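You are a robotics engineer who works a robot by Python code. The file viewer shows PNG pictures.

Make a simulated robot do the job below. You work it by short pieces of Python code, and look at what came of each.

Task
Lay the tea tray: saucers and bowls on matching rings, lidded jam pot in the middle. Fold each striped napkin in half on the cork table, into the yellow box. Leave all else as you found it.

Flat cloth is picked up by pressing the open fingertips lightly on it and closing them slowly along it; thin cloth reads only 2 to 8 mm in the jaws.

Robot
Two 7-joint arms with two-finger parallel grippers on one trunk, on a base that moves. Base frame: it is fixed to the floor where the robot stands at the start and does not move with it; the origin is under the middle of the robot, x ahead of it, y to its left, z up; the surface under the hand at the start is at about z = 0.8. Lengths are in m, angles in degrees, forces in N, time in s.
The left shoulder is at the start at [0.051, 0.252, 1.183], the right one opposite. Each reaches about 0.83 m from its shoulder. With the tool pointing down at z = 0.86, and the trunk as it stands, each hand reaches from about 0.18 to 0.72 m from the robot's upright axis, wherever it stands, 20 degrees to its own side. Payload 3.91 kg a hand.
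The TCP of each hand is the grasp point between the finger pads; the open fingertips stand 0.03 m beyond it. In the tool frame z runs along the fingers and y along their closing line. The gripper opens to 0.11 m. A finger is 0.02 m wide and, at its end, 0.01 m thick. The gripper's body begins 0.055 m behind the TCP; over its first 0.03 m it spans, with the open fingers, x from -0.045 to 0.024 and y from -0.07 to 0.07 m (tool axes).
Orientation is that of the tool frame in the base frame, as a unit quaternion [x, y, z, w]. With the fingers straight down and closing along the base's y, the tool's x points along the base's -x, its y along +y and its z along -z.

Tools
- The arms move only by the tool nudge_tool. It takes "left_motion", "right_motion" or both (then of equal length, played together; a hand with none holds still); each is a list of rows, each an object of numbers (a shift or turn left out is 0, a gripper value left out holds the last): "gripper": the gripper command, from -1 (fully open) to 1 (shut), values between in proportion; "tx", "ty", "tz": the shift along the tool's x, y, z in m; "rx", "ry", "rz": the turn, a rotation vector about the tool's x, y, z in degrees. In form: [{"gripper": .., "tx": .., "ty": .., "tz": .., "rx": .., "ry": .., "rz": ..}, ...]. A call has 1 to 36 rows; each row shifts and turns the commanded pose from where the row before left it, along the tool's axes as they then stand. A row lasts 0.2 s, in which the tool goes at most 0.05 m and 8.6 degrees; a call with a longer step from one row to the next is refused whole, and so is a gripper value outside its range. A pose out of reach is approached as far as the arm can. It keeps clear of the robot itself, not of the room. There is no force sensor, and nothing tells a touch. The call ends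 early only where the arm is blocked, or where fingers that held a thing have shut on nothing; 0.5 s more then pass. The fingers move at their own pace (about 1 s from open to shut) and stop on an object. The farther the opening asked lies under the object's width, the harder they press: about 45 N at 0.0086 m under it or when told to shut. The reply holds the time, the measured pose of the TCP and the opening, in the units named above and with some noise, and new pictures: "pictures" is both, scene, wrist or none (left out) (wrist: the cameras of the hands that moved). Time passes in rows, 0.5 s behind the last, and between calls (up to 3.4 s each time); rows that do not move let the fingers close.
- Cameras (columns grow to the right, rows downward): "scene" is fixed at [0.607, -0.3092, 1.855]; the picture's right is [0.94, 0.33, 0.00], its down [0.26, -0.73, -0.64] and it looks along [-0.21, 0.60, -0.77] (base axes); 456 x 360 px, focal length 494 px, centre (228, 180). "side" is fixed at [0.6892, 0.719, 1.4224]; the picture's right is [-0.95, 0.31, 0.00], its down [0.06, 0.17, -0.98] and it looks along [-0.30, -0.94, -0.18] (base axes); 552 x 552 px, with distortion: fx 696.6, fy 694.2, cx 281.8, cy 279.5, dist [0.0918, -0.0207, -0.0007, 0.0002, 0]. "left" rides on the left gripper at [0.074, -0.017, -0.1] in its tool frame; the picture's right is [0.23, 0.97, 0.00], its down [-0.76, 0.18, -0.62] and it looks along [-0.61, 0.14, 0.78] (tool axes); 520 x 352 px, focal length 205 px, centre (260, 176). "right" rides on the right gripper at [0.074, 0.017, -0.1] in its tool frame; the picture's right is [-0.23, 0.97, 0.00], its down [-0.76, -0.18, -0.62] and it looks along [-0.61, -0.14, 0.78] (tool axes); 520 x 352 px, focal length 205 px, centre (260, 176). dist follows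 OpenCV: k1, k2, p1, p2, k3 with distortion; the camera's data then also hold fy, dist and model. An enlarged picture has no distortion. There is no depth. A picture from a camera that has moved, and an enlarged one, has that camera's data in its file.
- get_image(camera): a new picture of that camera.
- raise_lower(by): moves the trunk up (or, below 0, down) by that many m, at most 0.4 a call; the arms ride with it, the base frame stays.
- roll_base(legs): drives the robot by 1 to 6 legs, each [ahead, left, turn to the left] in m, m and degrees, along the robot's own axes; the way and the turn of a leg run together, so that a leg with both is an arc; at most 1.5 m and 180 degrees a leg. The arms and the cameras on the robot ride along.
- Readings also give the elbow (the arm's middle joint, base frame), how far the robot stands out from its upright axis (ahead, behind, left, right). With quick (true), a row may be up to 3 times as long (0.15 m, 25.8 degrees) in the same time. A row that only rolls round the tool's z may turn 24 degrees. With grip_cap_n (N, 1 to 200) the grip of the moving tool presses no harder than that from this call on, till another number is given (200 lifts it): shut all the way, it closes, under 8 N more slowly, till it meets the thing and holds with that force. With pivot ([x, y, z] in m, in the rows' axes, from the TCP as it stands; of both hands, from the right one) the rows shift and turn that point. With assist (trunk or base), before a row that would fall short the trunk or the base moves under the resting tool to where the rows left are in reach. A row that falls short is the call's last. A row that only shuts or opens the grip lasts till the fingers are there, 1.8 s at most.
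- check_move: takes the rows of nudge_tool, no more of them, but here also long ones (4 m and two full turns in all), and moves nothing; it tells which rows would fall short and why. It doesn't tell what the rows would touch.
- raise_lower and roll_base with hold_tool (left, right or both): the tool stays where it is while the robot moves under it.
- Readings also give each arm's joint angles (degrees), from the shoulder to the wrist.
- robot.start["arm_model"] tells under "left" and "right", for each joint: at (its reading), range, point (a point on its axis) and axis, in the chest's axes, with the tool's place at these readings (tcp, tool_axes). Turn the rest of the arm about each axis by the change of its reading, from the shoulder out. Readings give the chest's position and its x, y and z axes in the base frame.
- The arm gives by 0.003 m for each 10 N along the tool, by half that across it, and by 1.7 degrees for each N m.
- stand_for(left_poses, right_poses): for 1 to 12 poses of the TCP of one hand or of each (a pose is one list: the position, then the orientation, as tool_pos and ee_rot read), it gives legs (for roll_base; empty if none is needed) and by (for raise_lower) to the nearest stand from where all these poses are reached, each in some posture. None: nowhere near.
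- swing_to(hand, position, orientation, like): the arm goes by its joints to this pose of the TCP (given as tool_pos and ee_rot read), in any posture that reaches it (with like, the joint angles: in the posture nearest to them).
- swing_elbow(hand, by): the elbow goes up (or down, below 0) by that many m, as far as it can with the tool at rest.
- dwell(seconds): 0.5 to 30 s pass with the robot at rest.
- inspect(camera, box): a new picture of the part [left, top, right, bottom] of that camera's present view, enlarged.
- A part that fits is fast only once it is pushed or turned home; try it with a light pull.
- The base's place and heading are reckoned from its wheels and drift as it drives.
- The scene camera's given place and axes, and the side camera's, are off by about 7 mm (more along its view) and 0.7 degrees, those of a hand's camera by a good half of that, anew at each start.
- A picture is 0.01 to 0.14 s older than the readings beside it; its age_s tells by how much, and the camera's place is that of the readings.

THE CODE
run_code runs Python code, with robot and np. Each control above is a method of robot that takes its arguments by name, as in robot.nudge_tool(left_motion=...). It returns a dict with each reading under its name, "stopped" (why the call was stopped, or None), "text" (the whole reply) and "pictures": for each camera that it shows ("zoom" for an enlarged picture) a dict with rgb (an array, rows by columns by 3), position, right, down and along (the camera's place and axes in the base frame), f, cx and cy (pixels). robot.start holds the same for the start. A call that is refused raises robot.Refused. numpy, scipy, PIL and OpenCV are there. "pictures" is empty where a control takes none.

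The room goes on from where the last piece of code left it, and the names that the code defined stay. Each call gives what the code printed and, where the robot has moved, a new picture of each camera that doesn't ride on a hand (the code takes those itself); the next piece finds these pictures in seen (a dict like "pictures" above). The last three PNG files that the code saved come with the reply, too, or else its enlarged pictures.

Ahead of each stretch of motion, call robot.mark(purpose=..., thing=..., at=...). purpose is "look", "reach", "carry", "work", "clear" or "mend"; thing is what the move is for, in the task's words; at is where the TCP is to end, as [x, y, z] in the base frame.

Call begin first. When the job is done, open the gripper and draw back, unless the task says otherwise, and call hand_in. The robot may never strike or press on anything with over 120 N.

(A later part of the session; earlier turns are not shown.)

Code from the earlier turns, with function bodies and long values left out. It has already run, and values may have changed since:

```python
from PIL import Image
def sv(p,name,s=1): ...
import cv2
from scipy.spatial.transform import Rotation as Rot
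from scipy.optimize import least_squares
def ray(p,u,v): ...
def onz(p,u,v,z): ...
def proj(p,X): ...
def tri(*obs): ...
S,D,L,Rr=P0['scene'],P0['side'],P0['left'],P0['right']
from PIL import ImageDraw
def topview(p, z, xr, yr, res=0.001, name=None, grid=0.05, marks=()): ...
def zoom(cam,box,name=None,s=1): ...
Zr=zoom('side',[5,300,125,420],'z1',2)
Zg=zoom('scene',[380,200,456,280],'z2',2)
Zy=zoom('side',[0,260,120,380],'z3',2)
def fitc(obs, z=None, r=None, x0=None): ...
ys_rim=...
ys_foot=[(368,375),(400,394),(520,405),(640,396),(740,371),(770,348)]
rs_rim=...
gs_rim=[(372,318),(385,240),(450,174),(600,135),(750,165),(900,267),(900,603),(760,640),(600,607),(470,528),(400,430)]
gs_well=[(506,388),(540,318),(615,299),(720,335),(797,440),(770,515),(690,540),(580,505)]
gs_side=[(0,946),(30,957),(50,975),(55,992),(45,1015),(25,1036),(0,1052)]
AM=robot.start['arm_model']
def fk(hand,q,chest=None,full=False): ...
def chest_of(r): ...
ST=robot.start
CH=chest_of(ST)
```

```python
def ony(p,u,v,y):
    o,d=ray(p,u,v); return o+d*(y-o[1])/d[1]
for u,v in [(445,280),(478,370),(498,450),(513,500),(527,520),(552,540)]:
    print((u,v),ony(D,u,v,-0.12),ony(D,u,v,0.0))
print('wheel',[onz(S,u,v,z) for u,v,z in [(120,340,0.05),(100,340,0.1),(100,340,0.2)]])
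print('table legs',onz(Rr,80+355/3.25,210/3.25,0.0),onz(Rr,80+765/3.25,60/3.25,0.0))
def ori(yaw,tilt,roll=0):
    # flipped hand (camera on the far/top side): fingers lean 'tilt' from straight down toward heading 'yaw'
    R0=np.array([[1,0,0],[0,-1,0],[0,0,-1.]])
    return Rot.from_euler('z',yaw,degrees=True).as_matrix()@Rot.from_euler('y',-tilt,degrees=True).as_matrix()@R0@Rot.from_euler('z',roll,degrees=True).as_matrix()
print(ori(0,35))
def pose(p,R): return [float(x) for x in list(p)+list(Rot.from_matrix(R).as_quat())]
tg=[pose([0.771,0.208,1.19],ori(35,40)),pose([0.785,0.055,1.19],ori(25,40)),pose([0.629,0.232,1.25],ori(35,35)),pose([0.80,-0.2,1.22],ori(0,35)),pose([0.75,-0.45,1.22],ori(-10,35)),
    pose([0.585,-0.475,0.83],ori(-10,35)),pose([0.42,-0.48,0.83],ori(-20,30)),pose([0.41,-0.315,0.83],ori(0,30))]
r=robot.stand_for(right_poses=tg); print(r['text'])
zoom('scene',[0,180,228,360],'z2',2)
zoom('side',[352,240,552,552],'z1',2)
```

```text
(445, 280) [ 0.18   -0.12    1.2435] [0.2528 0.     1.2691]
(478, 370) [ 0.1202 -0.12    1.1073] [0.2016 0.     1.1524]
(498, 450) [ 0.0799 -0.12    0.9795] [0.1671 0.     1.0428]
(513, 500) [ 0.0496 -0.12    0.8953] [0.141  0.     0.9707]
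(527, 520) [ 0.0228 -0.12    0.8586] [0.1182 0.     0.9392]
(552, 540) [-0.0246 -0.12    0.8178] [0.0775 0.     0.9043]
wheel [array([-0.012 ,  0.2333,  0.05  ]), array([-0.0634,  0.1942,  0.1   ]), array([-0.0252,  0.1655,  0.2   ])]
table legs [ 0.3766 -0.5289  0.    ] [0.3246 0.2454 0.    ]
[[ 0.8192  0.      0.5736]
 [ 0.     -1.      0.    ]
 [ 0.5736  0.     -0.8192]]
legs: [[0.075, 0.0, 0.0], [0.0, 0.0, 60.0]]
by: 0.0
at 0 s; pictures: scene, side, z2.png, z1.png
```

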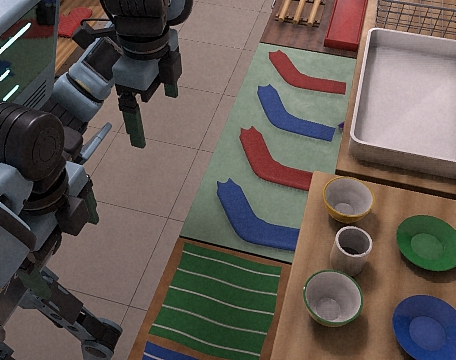

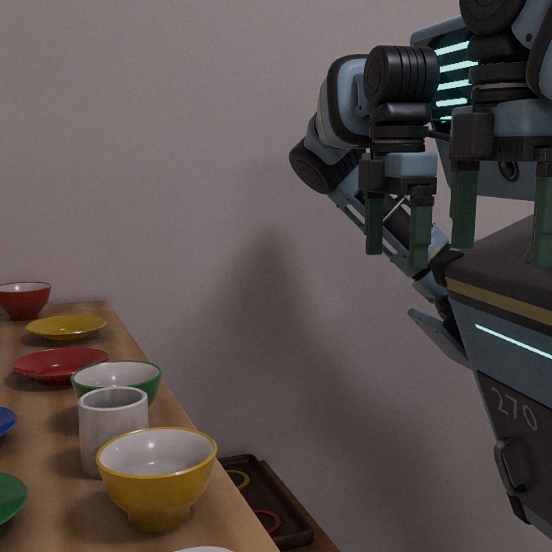

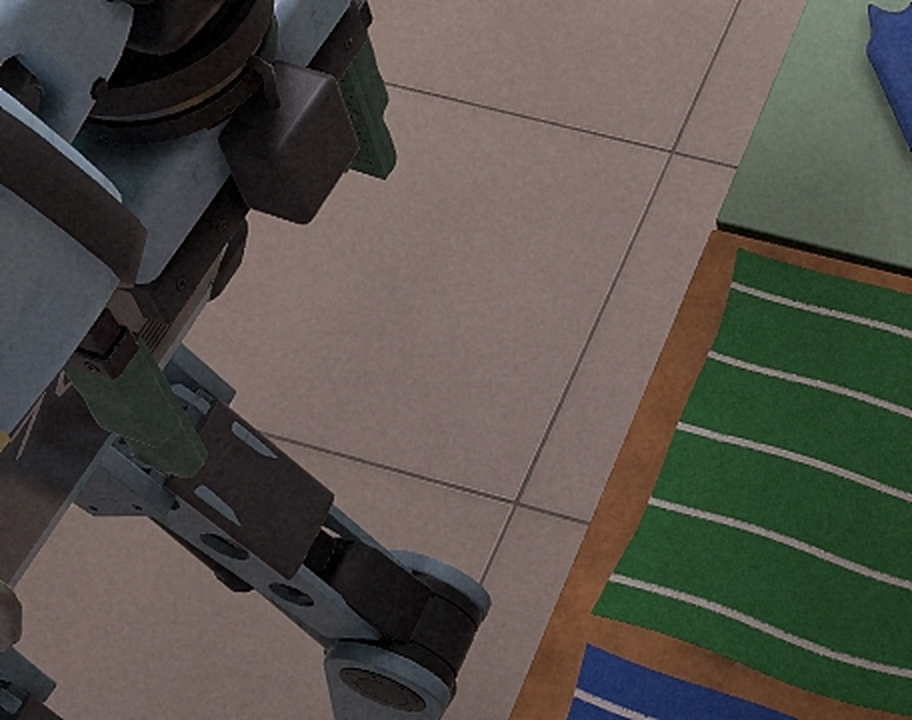

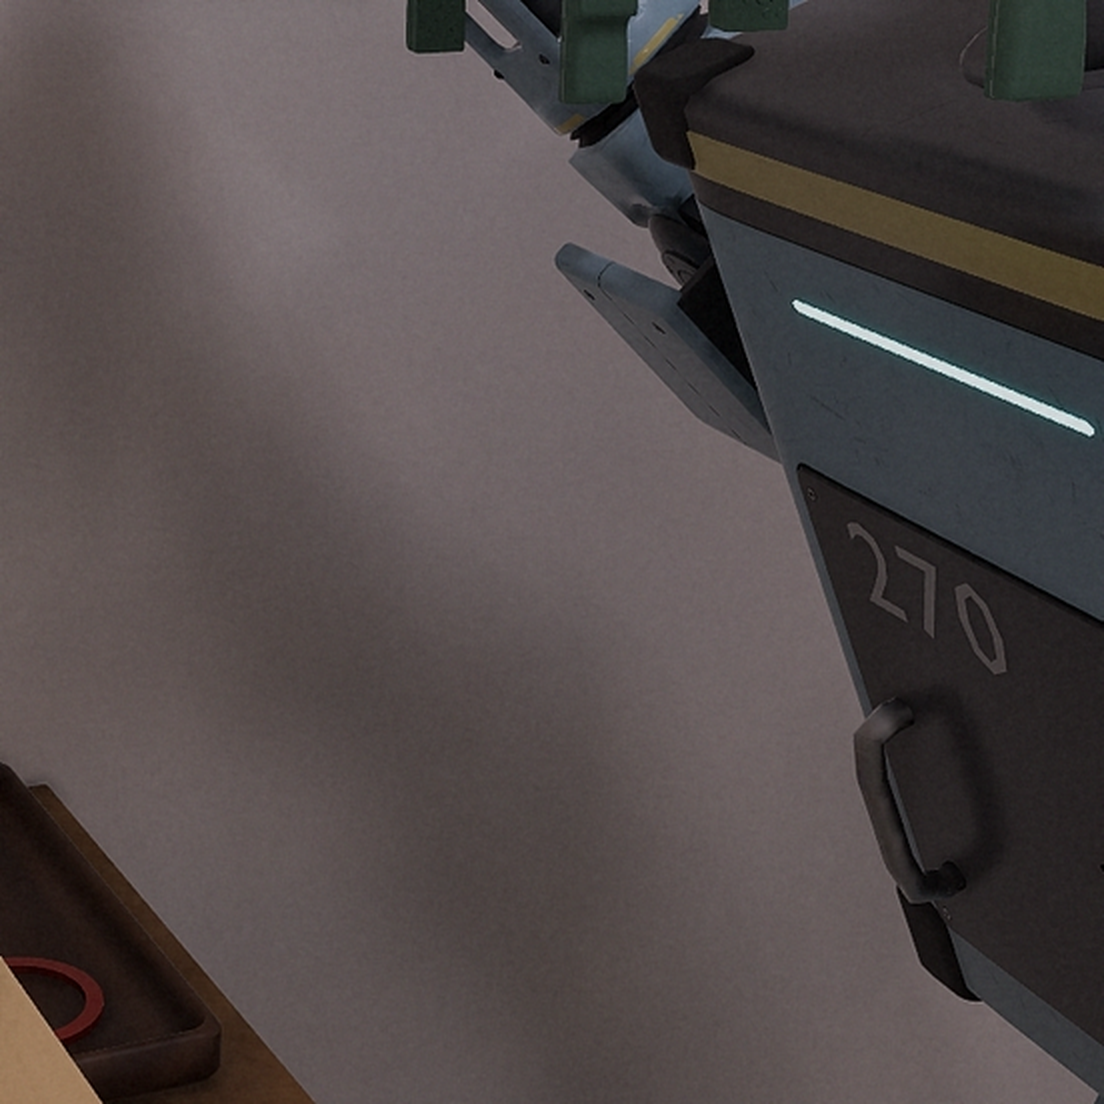

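```python
LIM=np.array(AM['right']['range'])
def jac(hand,q,chest):
    p,A=fk(hand,q,chest); J=np.zeros((6,7))
    for i in range(7):
        dq=np.array(q,float);dq[i]+=0.05
        p2,A2=fk(hand,dq,chest)
        J[:3,i]=(p2-p)/np.radians(0.05);J[3:,i]=Rot.from_matrix(A2@A.T).as_rotvec()/np.radians(0.05)
    return p,A,J
def ik(hand,p,R,q0,chest=None,wl=0.0,wq=0.0,elb=None):
    chest=chest or CH
    mid=LIM.mean(1);half=(LIM[:,1]-LIM[:,0])/2
    def res(q):
        a,A,pts=fk(hand,q,chest,True)
        r=[(a-p)*100,Rot.from_matrix(A@R.T).as_rotvec()*20,wl*((q-mid)/half)**3,wq*np.radians(q-np.array(q0))]
        if elb is not None: r.append([(pts[3][2]-elb)*2])
        return np.concatenate(r)
    s=least_squares(res,np.clip(q0,LIM[:,0]+.01,LIM[:,1]-.01),bounds=(LIM[:,0],LIM[:,1]),x_scale=30,max_nfev=60)
    a,A,pts=fk(hand,s.x,chest,True)
    return s.x,np.linalg.norm(a-p),np.degrees(Rot.from_matrix(A@R.T).magnitude()),pts[3],pts[5]
def chest_at(x,y,h,base=None):
    cp,cR=base or chest_of(ST); Rz=Rot.from_euler('z',h,degrees=True).as_matrix()
    return Rz@cp+np.array([x,y,0]),Rz@cR
print('red bowl',fitc([(Zy,2,[(96,545),(130,557),(200,561),(300,552),(350,539),(364,526)])],z=1.1535))
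print('red bowl rim',fitc([(Zy,2,[(0,238),(100,212),(280,199),(420,208),(471,238),(420,267),(300,291),(120,302),(0,294)])],z=1.205))
print('mitt table',onz(S,75,20,0.8),onz(S,55,70,0.8))
ch=chest_at(0.06,0.08,20)
keys={'gs':([0.771,0.208,1.19],ori(25,35)),'bs':([0.785,0.055,1.19],ori(15,35)),'rs':([0.69,-0.125,1.19],ori(0,35)),'ys':([0.68,-0.31,1.19],ori(-15,35)),'rb':([0.75,-0.45,1.22],ori(-20,35)),
'mid':([0.48,-0.3,1.2],ori(-15,30)),'bring':([0.585,-0.475,0.83],ori(-30,30)),'yring':([0.42,-0.48,0.83],ori(-40,30)),'rring':([0.41,-0.315,0.83],ori(-20,25)),'gring':([0.575,-0.31,0.83],ori(-15,35))}
for k,(p,R) in keys.items():
    q,e,er,el,wr=ik('right',np.array(p),R,[100,40,-70,70,-30,60,60],ch,wl=0.05)
    print(k,np.round(q),round(e,4),round(er,1),el,wr)
```

```text
red bowl (array([ 0.7432, -0.4575,  1.1535,  0.0225]), 0.00022)
red bowl rim (array([ 0.7438, -0.4535,  1.205 ,  0.0442]), 0.00043)
mitt table [-0.4896  1.0625  0.8   ] [-0.3977  0.776   0.8   ]
gs [ 127.   16.  -89.   58. -102.   75.   39.] 0.0 0.0 [ 0.5118 -0.0915  1.2728] [0.6723 0.162  1.3456]
bs [ 128.   38.  -87.   77. -105.   80.   45.] 0.0 0.0 [ 0.5089 -0.2165  1.2623] [0.6798 0.0268 1.3456]
rs [ 128.   68.  -81.  109. -107.   93.   58.] 0.0 0.0 [ 0.4314 -0.3694  1.2309] [ 0.5811 -0.125   1.3456]
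ys [ 110.   86.  -59.  105. -110.   96.   47.] 0.0 0.0 [ 0.351  -0.4341  1.1972] [ 0.5748 -0.2818  1.3456]
rb [ 124.   79.  -67.   68. -117.   91.   22.] 0.0 0.0 [ 0.3847 -0.412   1.2138] [ 0.6476 -0.4128  1.3756]
mid [ 87. 124. -34. 136. -80.  86.  56.] 0.0 0.0 [ 0.1543 -0.4576  1.2786] [ 0.3883 -0.2754  1.3645]
bring [  54.  102.  -79.   99. -132.   29.   85.] 0.0 0.0 [ 0.2923 -0.457   1.2185] [ 0.5028 -0.4275  0.9945]
yring [  94.  124. -122.  120. -153.   39.   95.] 0.0 0.0 [ 0.1394 -0.4677  1.2175] [ 0.3473 -0.419   0.9945]
rring [  90.  114. -124.  141. -164.   51.  100.] 0.0 0.0 [ 0.1994 -0.4728  1.2088] [ 0.3346 -0.2875  1.0022]
gring [  55.   95.  -77.  121. -159.   47.  101.] 0.0 0.0 [ 0.3119 -0.4521  1.189 ] [ 0.4698 -0.2818  0.9856]
at 0 s; pictures: none, as the robot has not moved
```

```python
import time,pickle
from scipy.spatial.transform import Slerp
from scipy.ndimage import gaussian_filter1d
def hires(cam,n=3):
    W,H={'left':(520,352),'right':(520,352),'scene':(456,360),'side':(552,552)}[cam]
    b=robot.get_image(camera=cam)['pictures'][cam]
    out=np.zeros((H*n,W*n,3),np.uint8); P=dict(b); P.pop('dist',None);P.pop('fy',None)
    P['f']=b['f']*n;P['cx']=b['cx']*n;P['cy']=b['cy']*n
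    for i in range(n):
        for j in range(n):
            l,r_=int(np.floor(W*j/n)),int(np.ceil(W*(j+1)/n));t,bt=int(np.floor(H*i/n)),int(np.ceil(H*(i+1)/n))
            z=robot.inspect(camera=cam,box=[l,t,r_,bt])['pictures']['zoom']
            U,V=np.meshgrid(np.arange(W*j,W*(j+1))+0.5,np.arange(H*i,H*(i+1))+0.5)
            mu=(U-P['cx'])/P['f']*z['f']+z['cx']-0.5; mv=(V-P['cy'])/P['f']*z['f']+z['cy']-0.5
            out[H*i:H*(i+1),W*j:W*(j+1)]=cv2.remap(z['rgb'],mu.astype(np.float32),mv.astype(np.float32),cv2.INTER_LINEAR,borderMode=cv2.BORDER_REPLICATE)
    P['rgb']=out
    if cam in('left','right'): P['tool']=cur(cam);P['hand']=cam;P['open']=LAST[cam+'_opening']
    return P
LAST=dict(ST)
def cur(h): return np.array(LAST[h+'_tool_pos']),Rot.from_quat(LAST[h+'_ee_rot']).as_matrix()
def upd(r,show=('left','right')):
    global CH
    for k,v in r.items():
        if k not in('pictures',): LAST[k]=v
    CH=chest_of(LAST)
    s='t=%.1f stopped=%s base=%s chest=%s'%(r['time'],r['stopped'],r['robot x, y, heading'],r['chest position'])
    for h in show:
        p,R=cur(h); z=R[:,2]
        s+='\n %s p=%s tilt=%.1f yaw=%.1f open=%.4f elbow=%s q=%s'%(h,p,np.degrees(np.arccos(-z[2])),np.degrees(np.arctan2(R[0,1],-R[1,1])),r[h+'_opening'],r[h+'_elbow'],np.round(r[h+'_joint angles']).astype(int))
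    print(s)
    extra=[l for l in r['text'].split('\n') if ':' not in l or not any(l.startswith(k) for k in r)]
    if extra: print(' text:',extra)
    return r
def gcmd(w): return float(np.clip(1-2*w/0.11,-1,1))
def plan(start,wps,v=0.04,w=8.0,smooth=1.0,n=None,ease=2.0):
    # start=(p,R,g); wps=[(p,R,g or None[,v])...]; returns list of (p,R,g) per row with rounded corners and eased ends
    P=[np.array(start[0],float)];Rs=[start[1]];G=[start[2]];T=[0.]
    for wp in wps:
        p=np.array(wp[0],float);R=wp[1] if wp[1] is not None else Rs[-1];g=wp[2] if len(wp)>2 and wp[2] is not None else G[-1]
        vv=wp[3] if len(wp)>3 else v
        dt=max(np.linalg.norm(p-P[-1])/vv,np.degrees(Rot.from_matrix(Rs[-1].T@R).magnitude())/w,0.05)
        P.append(p);Rs.append(R);G.append(g);T.append(T[-1]+dt)
    T=np.array(T);P=np.array(P);k=20;pad=ease/2
    N=int(np.ceil(T[-1]+2*pad)) if n is None else n
    ts=np.linspace(-pad,T[-1]+pad,N*k+1)
    Q=Slerp(T,Rot.from_matrix(Rs))(np.clip(ts,0,T[-1])).as_quat()
    for i in range(1,len(Q)):
        if Q[i]@Q[i-1]<0:Q[i]*=-1
    X=np.concatenate([np.stack([np.interp(ts,T,P[:,i]) for i in range(3)],1),Q,np.interp(ts,T,G)[:,None]],1)
    if ease>0:
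        dtt=ts[1]-ts[0]; m=int(pad/dtt); 
        if m>0:
            ker=np.hanning(2*m+1);ker/=ker.sum()
            Xp=np.concatenate([np.repeat(X[:1],m,0),X,np.repeat(X[-1:],m,0)])
            X=np.stack([np.convolve(Xp[:,i],ker,'valid') for i in range(8)],1)
    out=[(x[:3],Rot.from_quat(x[3:7]).as_matrix(),float(x[7])) for x in X[k::k]]
    out[-1]=(P[-1],Rs[-1],G[-1])
    return out
def torows(start,seq):
    p,R=start[0],start[1];rows=[]
    for p2,R2,g in seq:
        t=R.T@(p2-p);rv=np.degrees(Rot.from_matrix(R.T@R2).as_rotvec())
        rows.append(dict(tx=float(t[0]),ty=float(t[1]),tz=float(t[2]),rx=float(rv[0]),ry=float(rv[1]),rz=float(rv[2]),gripper=float(np.clip(g,-1,1))))
        p,R=p2,R2
    return rows
GR={'left':-1.0,'right':-1.0}
def st(h): return cur(h)+(GR[h],)
def go(h,wps,check=False,pics='none',kw={},**k):
    s=st(h);seq=plan(s,wps,**k);rows=torows(s,seq)
    if check:
        print(len(rows),'rows:',robot.check_move(**{h+'_motion':rows[:36]})['text']);return seq
    for i in range(0,len(rows),36):
        r=robot.nudge_tool(**{h+'_motion':rows[i:i+36]},pictures=pics,**kw)
        GR[h]=rows[min(i+35,len(rows)-1)]['gripper']
        upd(r,(h,))
        if r['stopped']:break
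    print('  rows',len(rows),'err',cur(h)[0]-seq[-1][0])
    return r
t0=time.time()
HL0=hires('left');HR0=hires('right');HS0=hires('scene');print(time.time()-t0)
sv(HL0,'a');sv(HR0,'b');sv(HS0,'c')
```

```text
6.826977729797363
at 0 s; pictures: a.png, b.png, c.png
```

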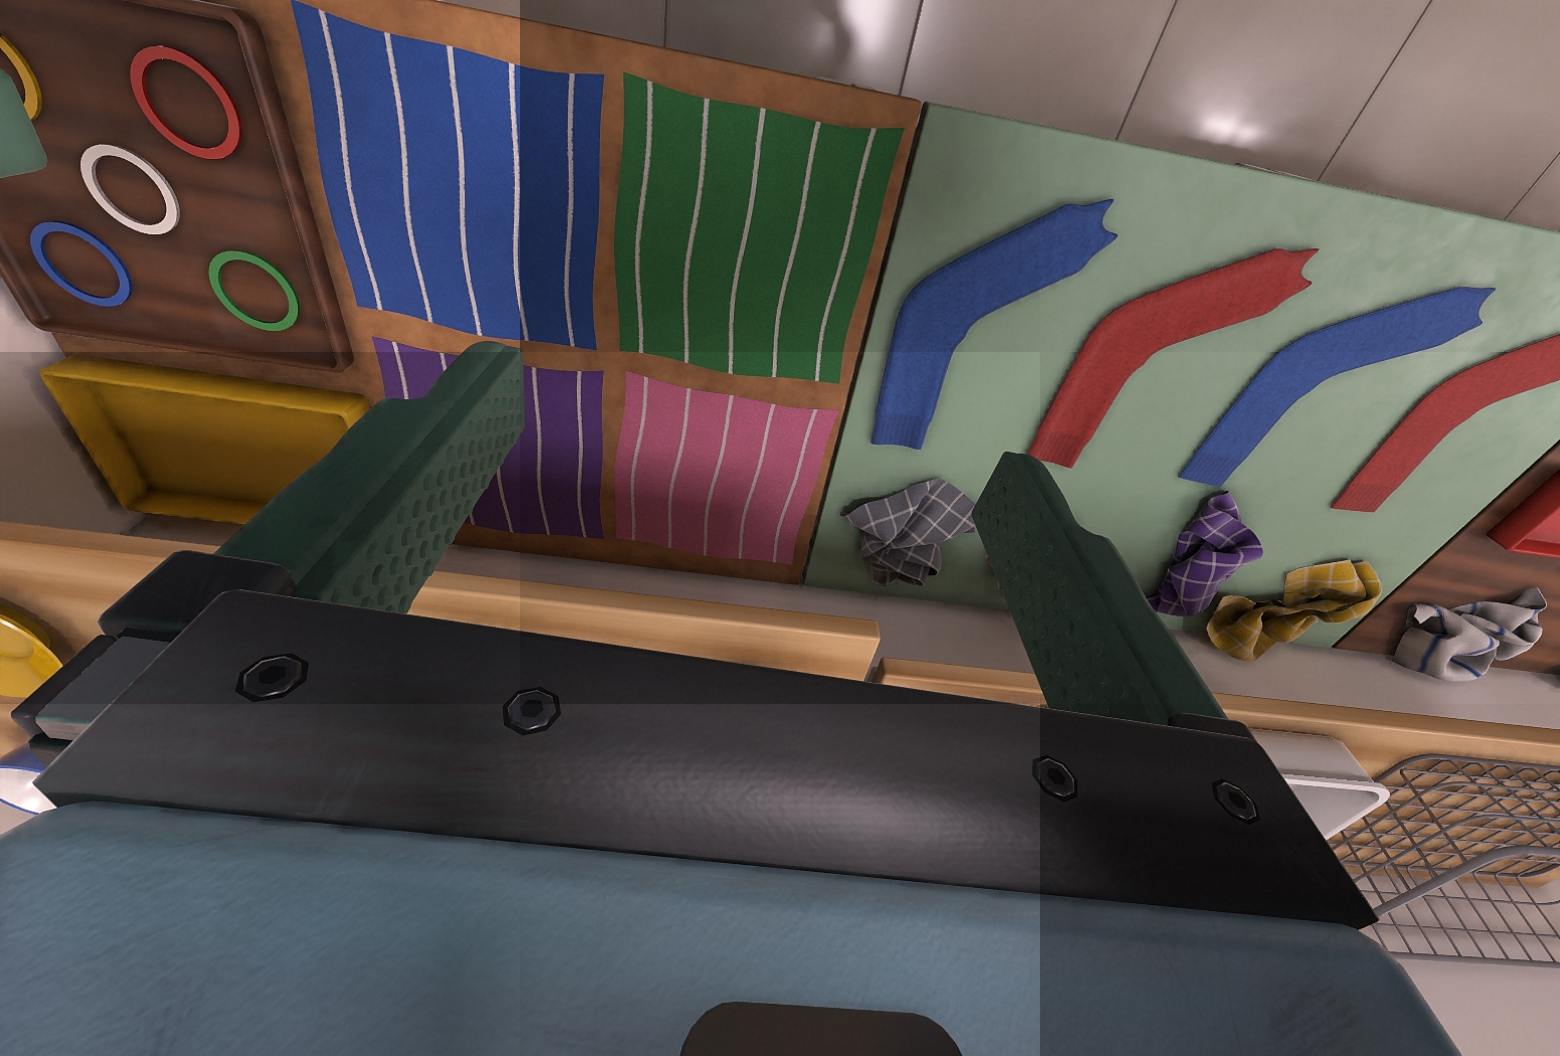

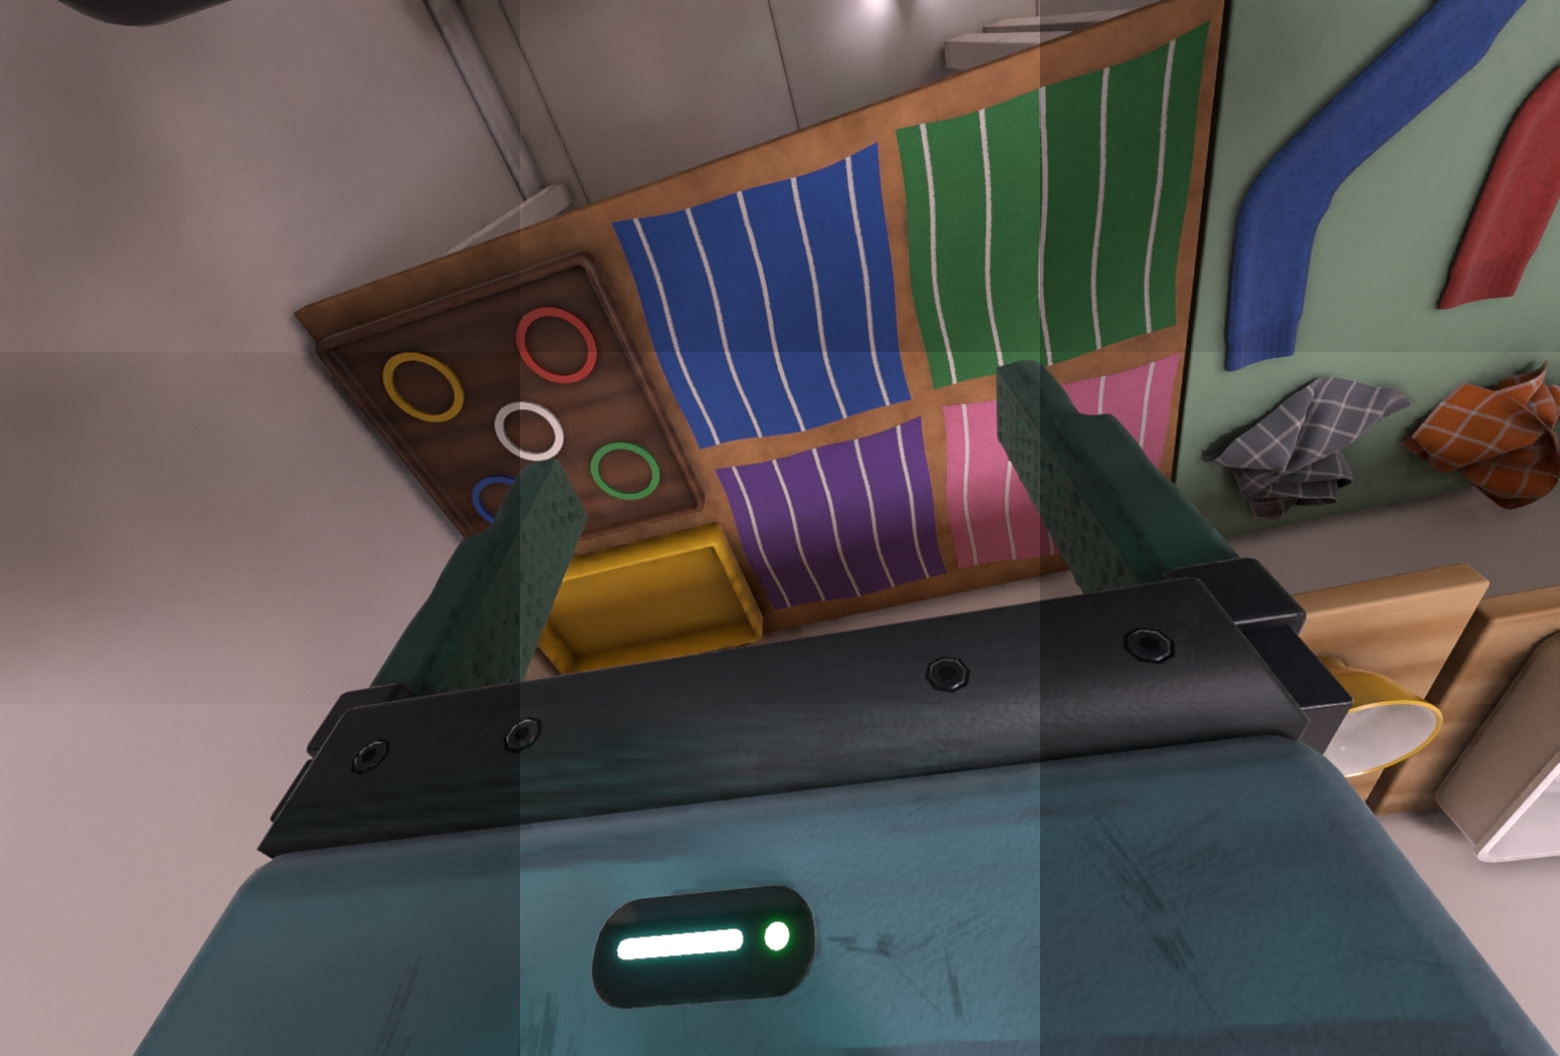

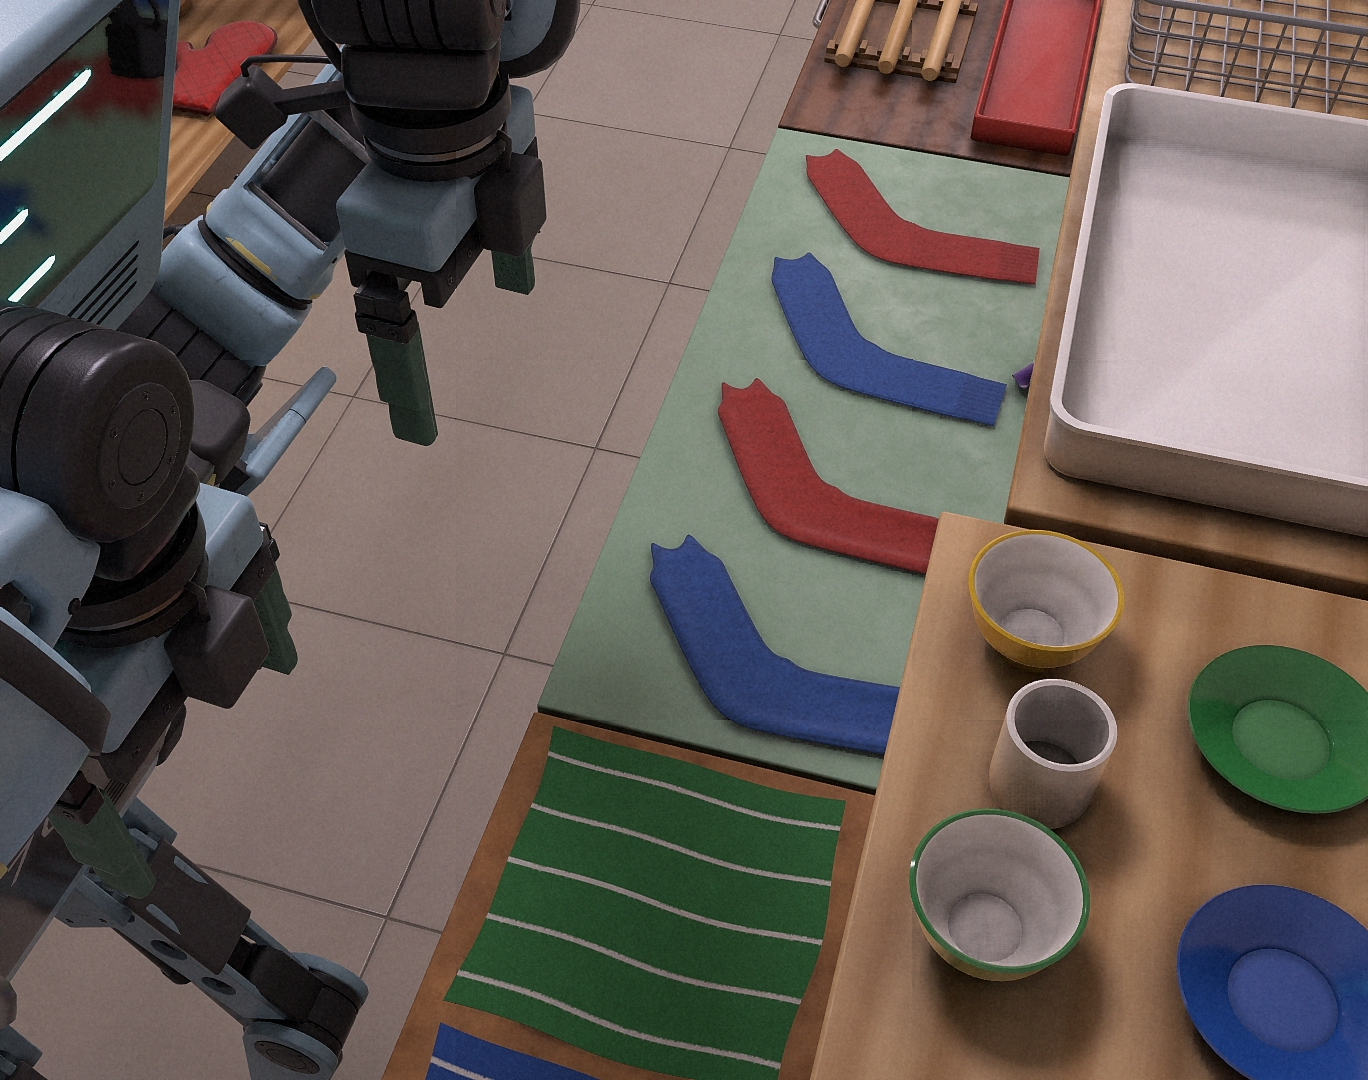

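```python
def tool2w(P,X): return P['tool'][0]+np.atleast_2d(X)@P['tool'][1].T
for P in (HR0,HL0):
    print(proj(P,tool2w(P,[[0.01,-0.055,0.03],[-0.01,-0.055,0.03],[0.01,0.055,0.03],[-0.01,0.055,0.03]])))
robot.mark(purpose='reach',thing='red saucer',at=[0.69,-0.125,1.18])
r=upd(robot.roll_base(legs=[[0.0734,0.0687,20]]))
print(r['text'])
hov=np.array([0.665,-0.125,1.30])
seq=go('right',[((0.47,-0.02,1.35),ori(0,12,-90)),(hov,ori(0,35))],check=True,w=8.0)
q=np.array(LAST['right_joint angles'])
for p,R,g in seq[::3]+seq[-1:]:
    q,e,er,el,wr=ik('right',p,R,q,wl=0.1,wq=0.3);print(p,np.round(q),round(e,4),round(er,1),el)
```

```text
[[ 549.6869  447.9411]
 [ 584.1594  511.5531]
 [1012.0877  348.9834]
 [1011.9332  427.4708]]
[[ 546.0641  349.1081]
 [ 546.2487  427.6842]
 [1008.1928  447.5732]
 [ 973.9348  511.1837]]
t=1.9 stopped=None base=[0.0616, 0.0791, 20.2] chest=[0.0879, 0.0917, 1.1907]
 left p=[0.288  0.3658 1.3564] tilt=0.3 yaw=-159.3 open=0.1099 elbow=[0.1133, 0.5721, 1.398] q=[ 163   40  -86  101  -41  114 -105]
 right p=[0.3537 0.1288 1.3204] tilt=0.5 yaw=-159.9 open=0.1099 elbow=[0.4311, -0.1549, 1.4158] q=[158  22 -81 101 -42 104 -91]
time: 1.9
left_tool_pos: [0.288, 0.3658, 1.3564]
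left_ee_rot: [-0.18, 0.984, -0.001, 0.002]
left_opening: 0.1099
left_joint angles: [163.0, 40.0, -86.1, 101.2, -40.8, 114.4, -105.4]
left_elbow: [0.1133, 0.5721, 1.398]
right_tool_pos: [0.3537, 0.1288, 1.3204]
right_ee_rot: [-0.175, 0.985, -0.002, 0.004]
right_opening: 0.1099
right_joint angles: [157.7, 21.9, -80.9, 101.4, -41.9, 103.9, -90.8]
right_elbow: [0.4311, -0.1549, 1.4158]
trunk travel left (down, up): [-0.442, 0.072]
robot x, y, heading: [0.0616, 0.0791, 20.2]
stands out: [0.36, 0.28, 0.51, 0.41]
chest position: [0.0879, 0.0917, 1.1907]
chest axes: [[0.8718, 0.3192, -0.3716], [-0.344, 0.939, -0.0004], [0.3488, 0.1282, 0.9284]]
28 rows: every row is in reach
[0.3548 0.1274 1.3207] [157.  22. -80. 102. -42. 104. -90.] 0.0 0.0 [ 0.4323 -0.1552  1.415 ]
[0.3782 0.0975 1.3266] [161.  29. -84. 104. -43. 104. -73.] 0.0 0.0 [ 0.4249 -0.1953  1.4161]
[0.4028 0.0659 1.3329] [164.  35. -88. 105. -44. 104. -56.] 0.0 0.0 [ 0.4155 -0.2312  1.4139]
[0.4275 0.0344 1.3392] [167.  39. -92. 106. -47. 106. -38.] 0.0 0.0 [ 0.4062 -0.2599  1.4093]
[0.4522 0.0028 1.3455] [169.  43. -95. 105. -50. 108. -21.] 0.0 0.0 [ 0.3985 -0.2821  1.4035]
[ 0.4837 -0.0274  1.3465] [170.  47. -98. 104. -55. 110.  -4.] 0.0 0.0 [ 0.3953 -0.303   1.3915]
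[ 0.5333 -0.0541  1.3338] [168.  53. -99. 105. -65. 106.  11.] 0.0 0.0 [ 0.398  -0.3288  1.3652]
[ 0.5828 -0.0807  1.3211] [ 165.   58. -100.  105.  -75.  102.   26.] 0.0 0.0 [ 0.4006 -0.3462  1.3415]
[ 0.6324 -0.1074  1.3084] [ 162.   61. -101.  103.  -86.   98.   43.] 0.0 0.0 [ 0.4049 -0.3552  1.3226]
[ 0.665 -0.125  1.3  ] [ 158.   62. -101.  101.  -93.   97.   55.] 0.0 0.0 [ 0.4101 -0.3563  1.3124]
[ 0.665 -0.125  1.3  ] [157.  62. -99. 101. -93.  97.  54.] 0.0 0.0 [ 0.4122 -0.3559  1.3097]
at 2 s; pictures: scene, side
```

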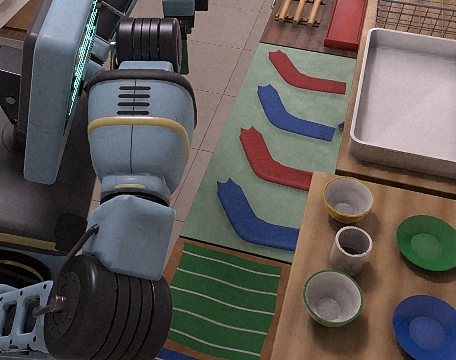

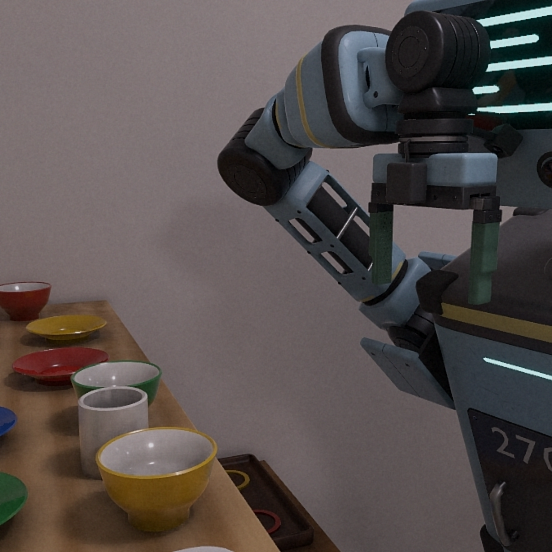

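```python
def fresh():
    r=robot.get_image(camera='scene')
    for k,v in r.items():
        if k.endswith(('tool_pos','ee_rot','opening','joint angles','elbow')): LAST[k]=v
    return r
print(list(fresh().keys()))
HR1=hires('right'); HL1=hires('left')
robot.mark(purpose='reach',thing='red saucer',at=[0.69,-0.125,1.18])
go('right',[((0.47,-0.02,1.35),ori(0,12,-90)),(hov,ori(0,35))],w=8.0)
HR2=hires('right');sv(HR2,'a')
topview(HR2,1.174,(0.5,1.0),(-0.62,0.35),res=0.0008,name='b')
```

```text
['stopped', 'text', 'taken', 'pictures']
t=7.8 stopped=None base=[0.0617, 0.0792, 20.2] chest=[0.0878, 0.0913, 1.1907]
 right p=[ 0.6652 -0.1251  1.2994] tilt=35.0 yaw=0.2 open=0.1099 elbow=[0.4169, -0.3548, 1.3021] q=[154  62 -95 101 -94  99  54]
  rows 28 err [ 0.0002 -0.0001 -0.0006]
at 8 s; pictures: scene, side, a.png, b.png
```

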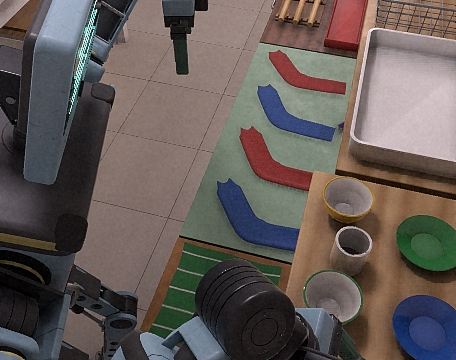

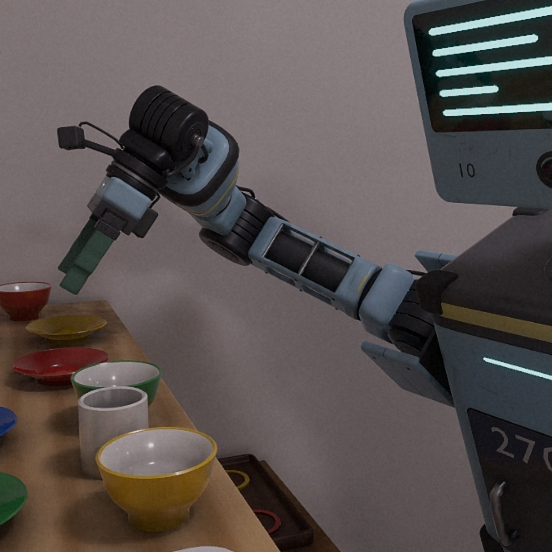

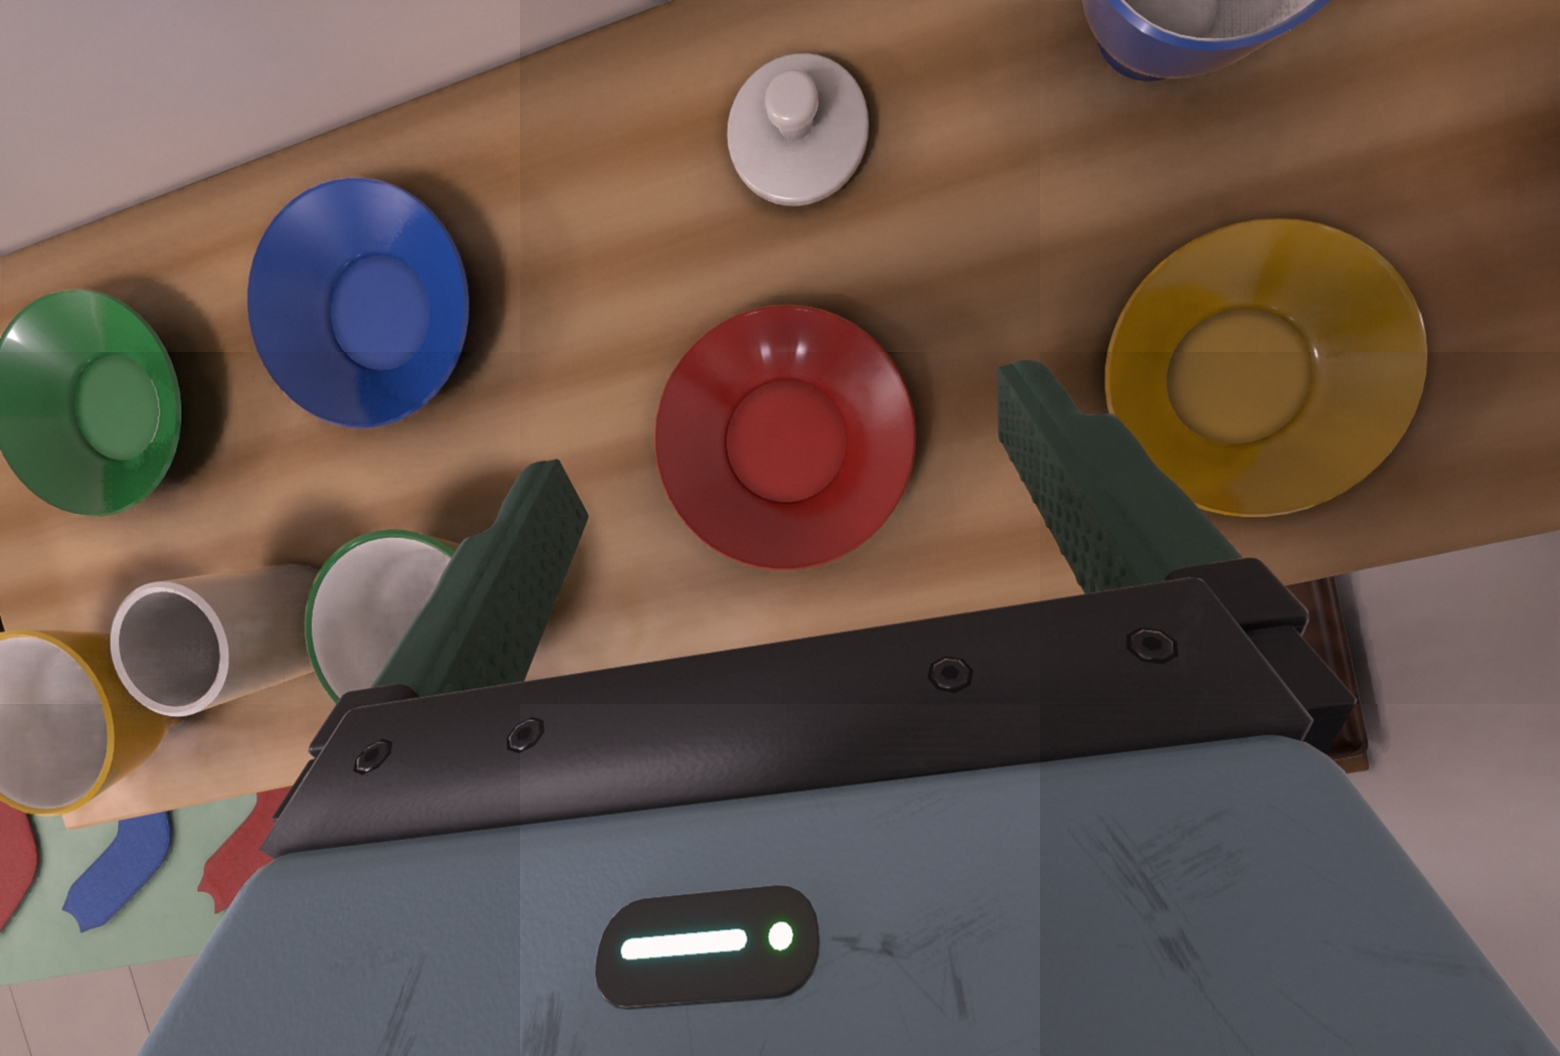

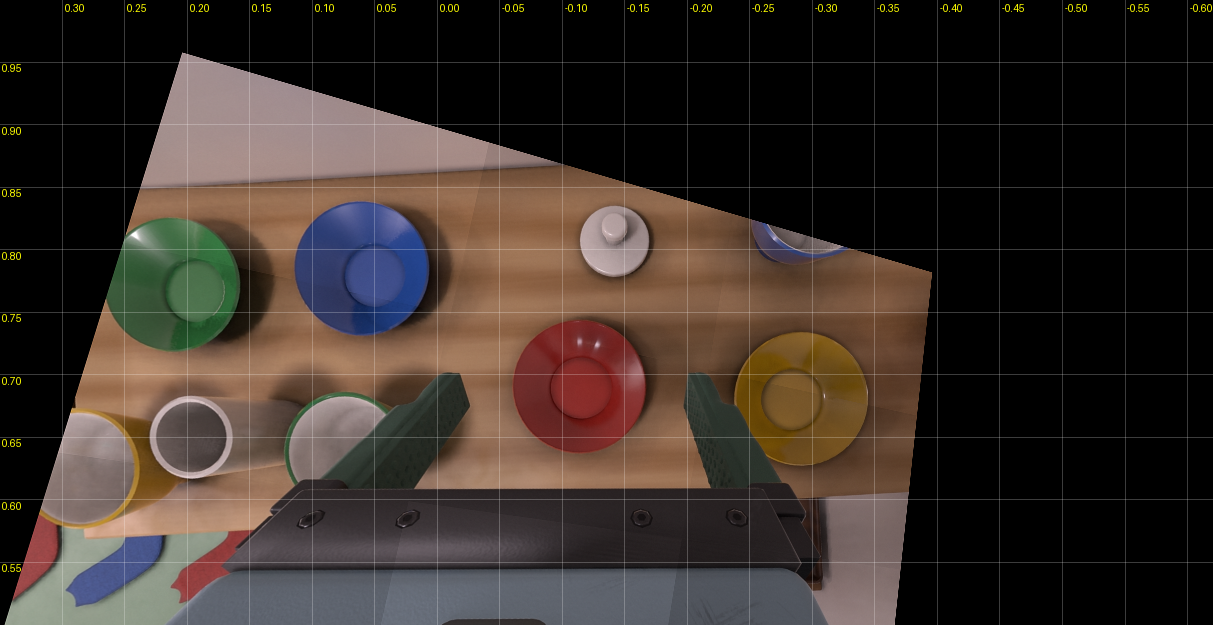

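```python
def crop(P,box,s=3,name='c',gamma=1.0,step=20):
    l,t,r_,b=box
    a=P['rgb'][t:b,l:r_].astype(float)/255
    im=Image.fromarray((a**gamma*255).astype(np.uint8)).resize((int((r_-l)*s),int((b-t)*s)),Image.BICUBIC);d=ImageDraw.Draw(im,'RGBA')
    for u in range((l//step+1)*step,r_,step): d.line([((u-l)*s,0),((u-l)*s,6)],fill=(255,255,0));d.text(((u-l)*s+2,6),str(u),fill=(255,255,0))
    for v in range((t//step+1)*step,b,step): d.line([(0,(v-t)*s),(6,(v-t)*s)],fill=(255,255,0));d.text((8,(v-t)*s-4),str(v),fill=(255,255,0))
    if name: im.save(name+'.png')
    return im
crop(HR2,[340,440,620,720],4,'a',0.55);crop(HR2,[970,340,1270,620],4,'b',0.55)
from scipy.ndimage import map_coordinates
def edgepts(P,c,z,r,w=0.004,ang=(0,360),n=72,sig=1.0):
    lab=cv2.cvtColor(P['rgb'],cv2.COLOR_RGB2LAB).astype(np.float32); lab[...,0]*=0.5
    pts=[]
    for a in np.radians(np.linspace(ang[0],ang[1],n,endpoint=False)):
        rr=np.linspace(r-w,r+w,61)
        X=np.stack([c[0]+rr*np.cos(a),c[1]+rr*np.sin(a),np.full_like(rr,z)],1);uv=proj(P,X)
        H,W=lab.shape[:2]
        if uv.min()<2 or uv[:,0].max()>W-2 or uv[:,1].max()>H-2: continue
        pr=np.stack([map_coordinates(lab[...,k],[uv[:,1]-.5,uv[:,0]-.5],order=1) for k in range(3)],1)
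        g=np.linalg.norm(gaussian_filter1d(pr,2.5*sig,axis=0,order=1),axis=1); i=int(np.argmax(g[3:-3]))+3
        pts.append(uv[i])
    return np.array(pts)
def circ(P,pts,z):
    X=np.array([onz(P,u,v,z) for u,v in pts])[:,:2]
    s=least_squares(lambda q:np.hypot(*(X-q[:2]).T)-q[2],list(X.mean(0))+[0.04],loss='cauchy',f_scale=0.0004)
    return s.x,np.abs(s.fun)<0.0008,np.median(np.abs(s.fun))
def rim(P,c,z,r,w=0.005,ang=(0,360),show=None):
    for ww in (w,0.002):
        pts=edgepts(P,c,z,r,ww,ang);q,ok,e=circ(P,pts,z);c,r=q[:2],q[2]
    if show is not False: print('rim',q,'z',z,'inl %d/%d'%(ok.sum(),len(ok)),'e %.5f'%e)
    return q,pts[ok]
for n,c in dict(red=(0.69,-0.114),yellow=(0.68,-0.291),blue=(0.785,0.06),green=(0.772,0.211)).items():
    print(n,end=' ');q,pp=rim(HR2,c,1.174,0.053)
print('scene');rim(HS0,(0.771,0.208),1.174,0.0535);rim(HS0,(0.785,0.055),1.174,0.0535)
for z in (1.32,1.327,1.334):
    a,b=onz(HS0,438,438,z),onz(HS0,527,294,z);print(a,b,np.linalg.norm(a-b))
```

```text
red rim [ 0.6911 -0.1133  0.0533] z 1.174 inl 68/72 e 0.00010
yellow rim [ 0.6814 -0.2905  0.0534] z 1.174 inl 65/72 e 0.00006
blue rim [0.7857 0.0609 0.0538] z 1.174 inl 68/72 e 0.00022
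green rim [0.7725 0.2119 0.0536] z 1.174 inl 46/60 e 0.00024
scene
rim [0.7712 0.2081 0.0534] z 1.174 inl 50/54 e 0.00014
rim [0.7848 0.0573 0.0534] z 1.174 inl 39/40 e 0.00014
[0.323  0.1297 1.32  ] [0.3221 0.2434 1.32  ] 0.11367081149696769
[0.3267 0.124  1.327 ] [0.3258 0.2362 1.327 ] 0.11218352985121299
[0.3304 0.1182 1.334 ] [0.3295 0.2289 1.334 ] 0.1106962482054582
at 8 s; pictures: a.png, b.png
```

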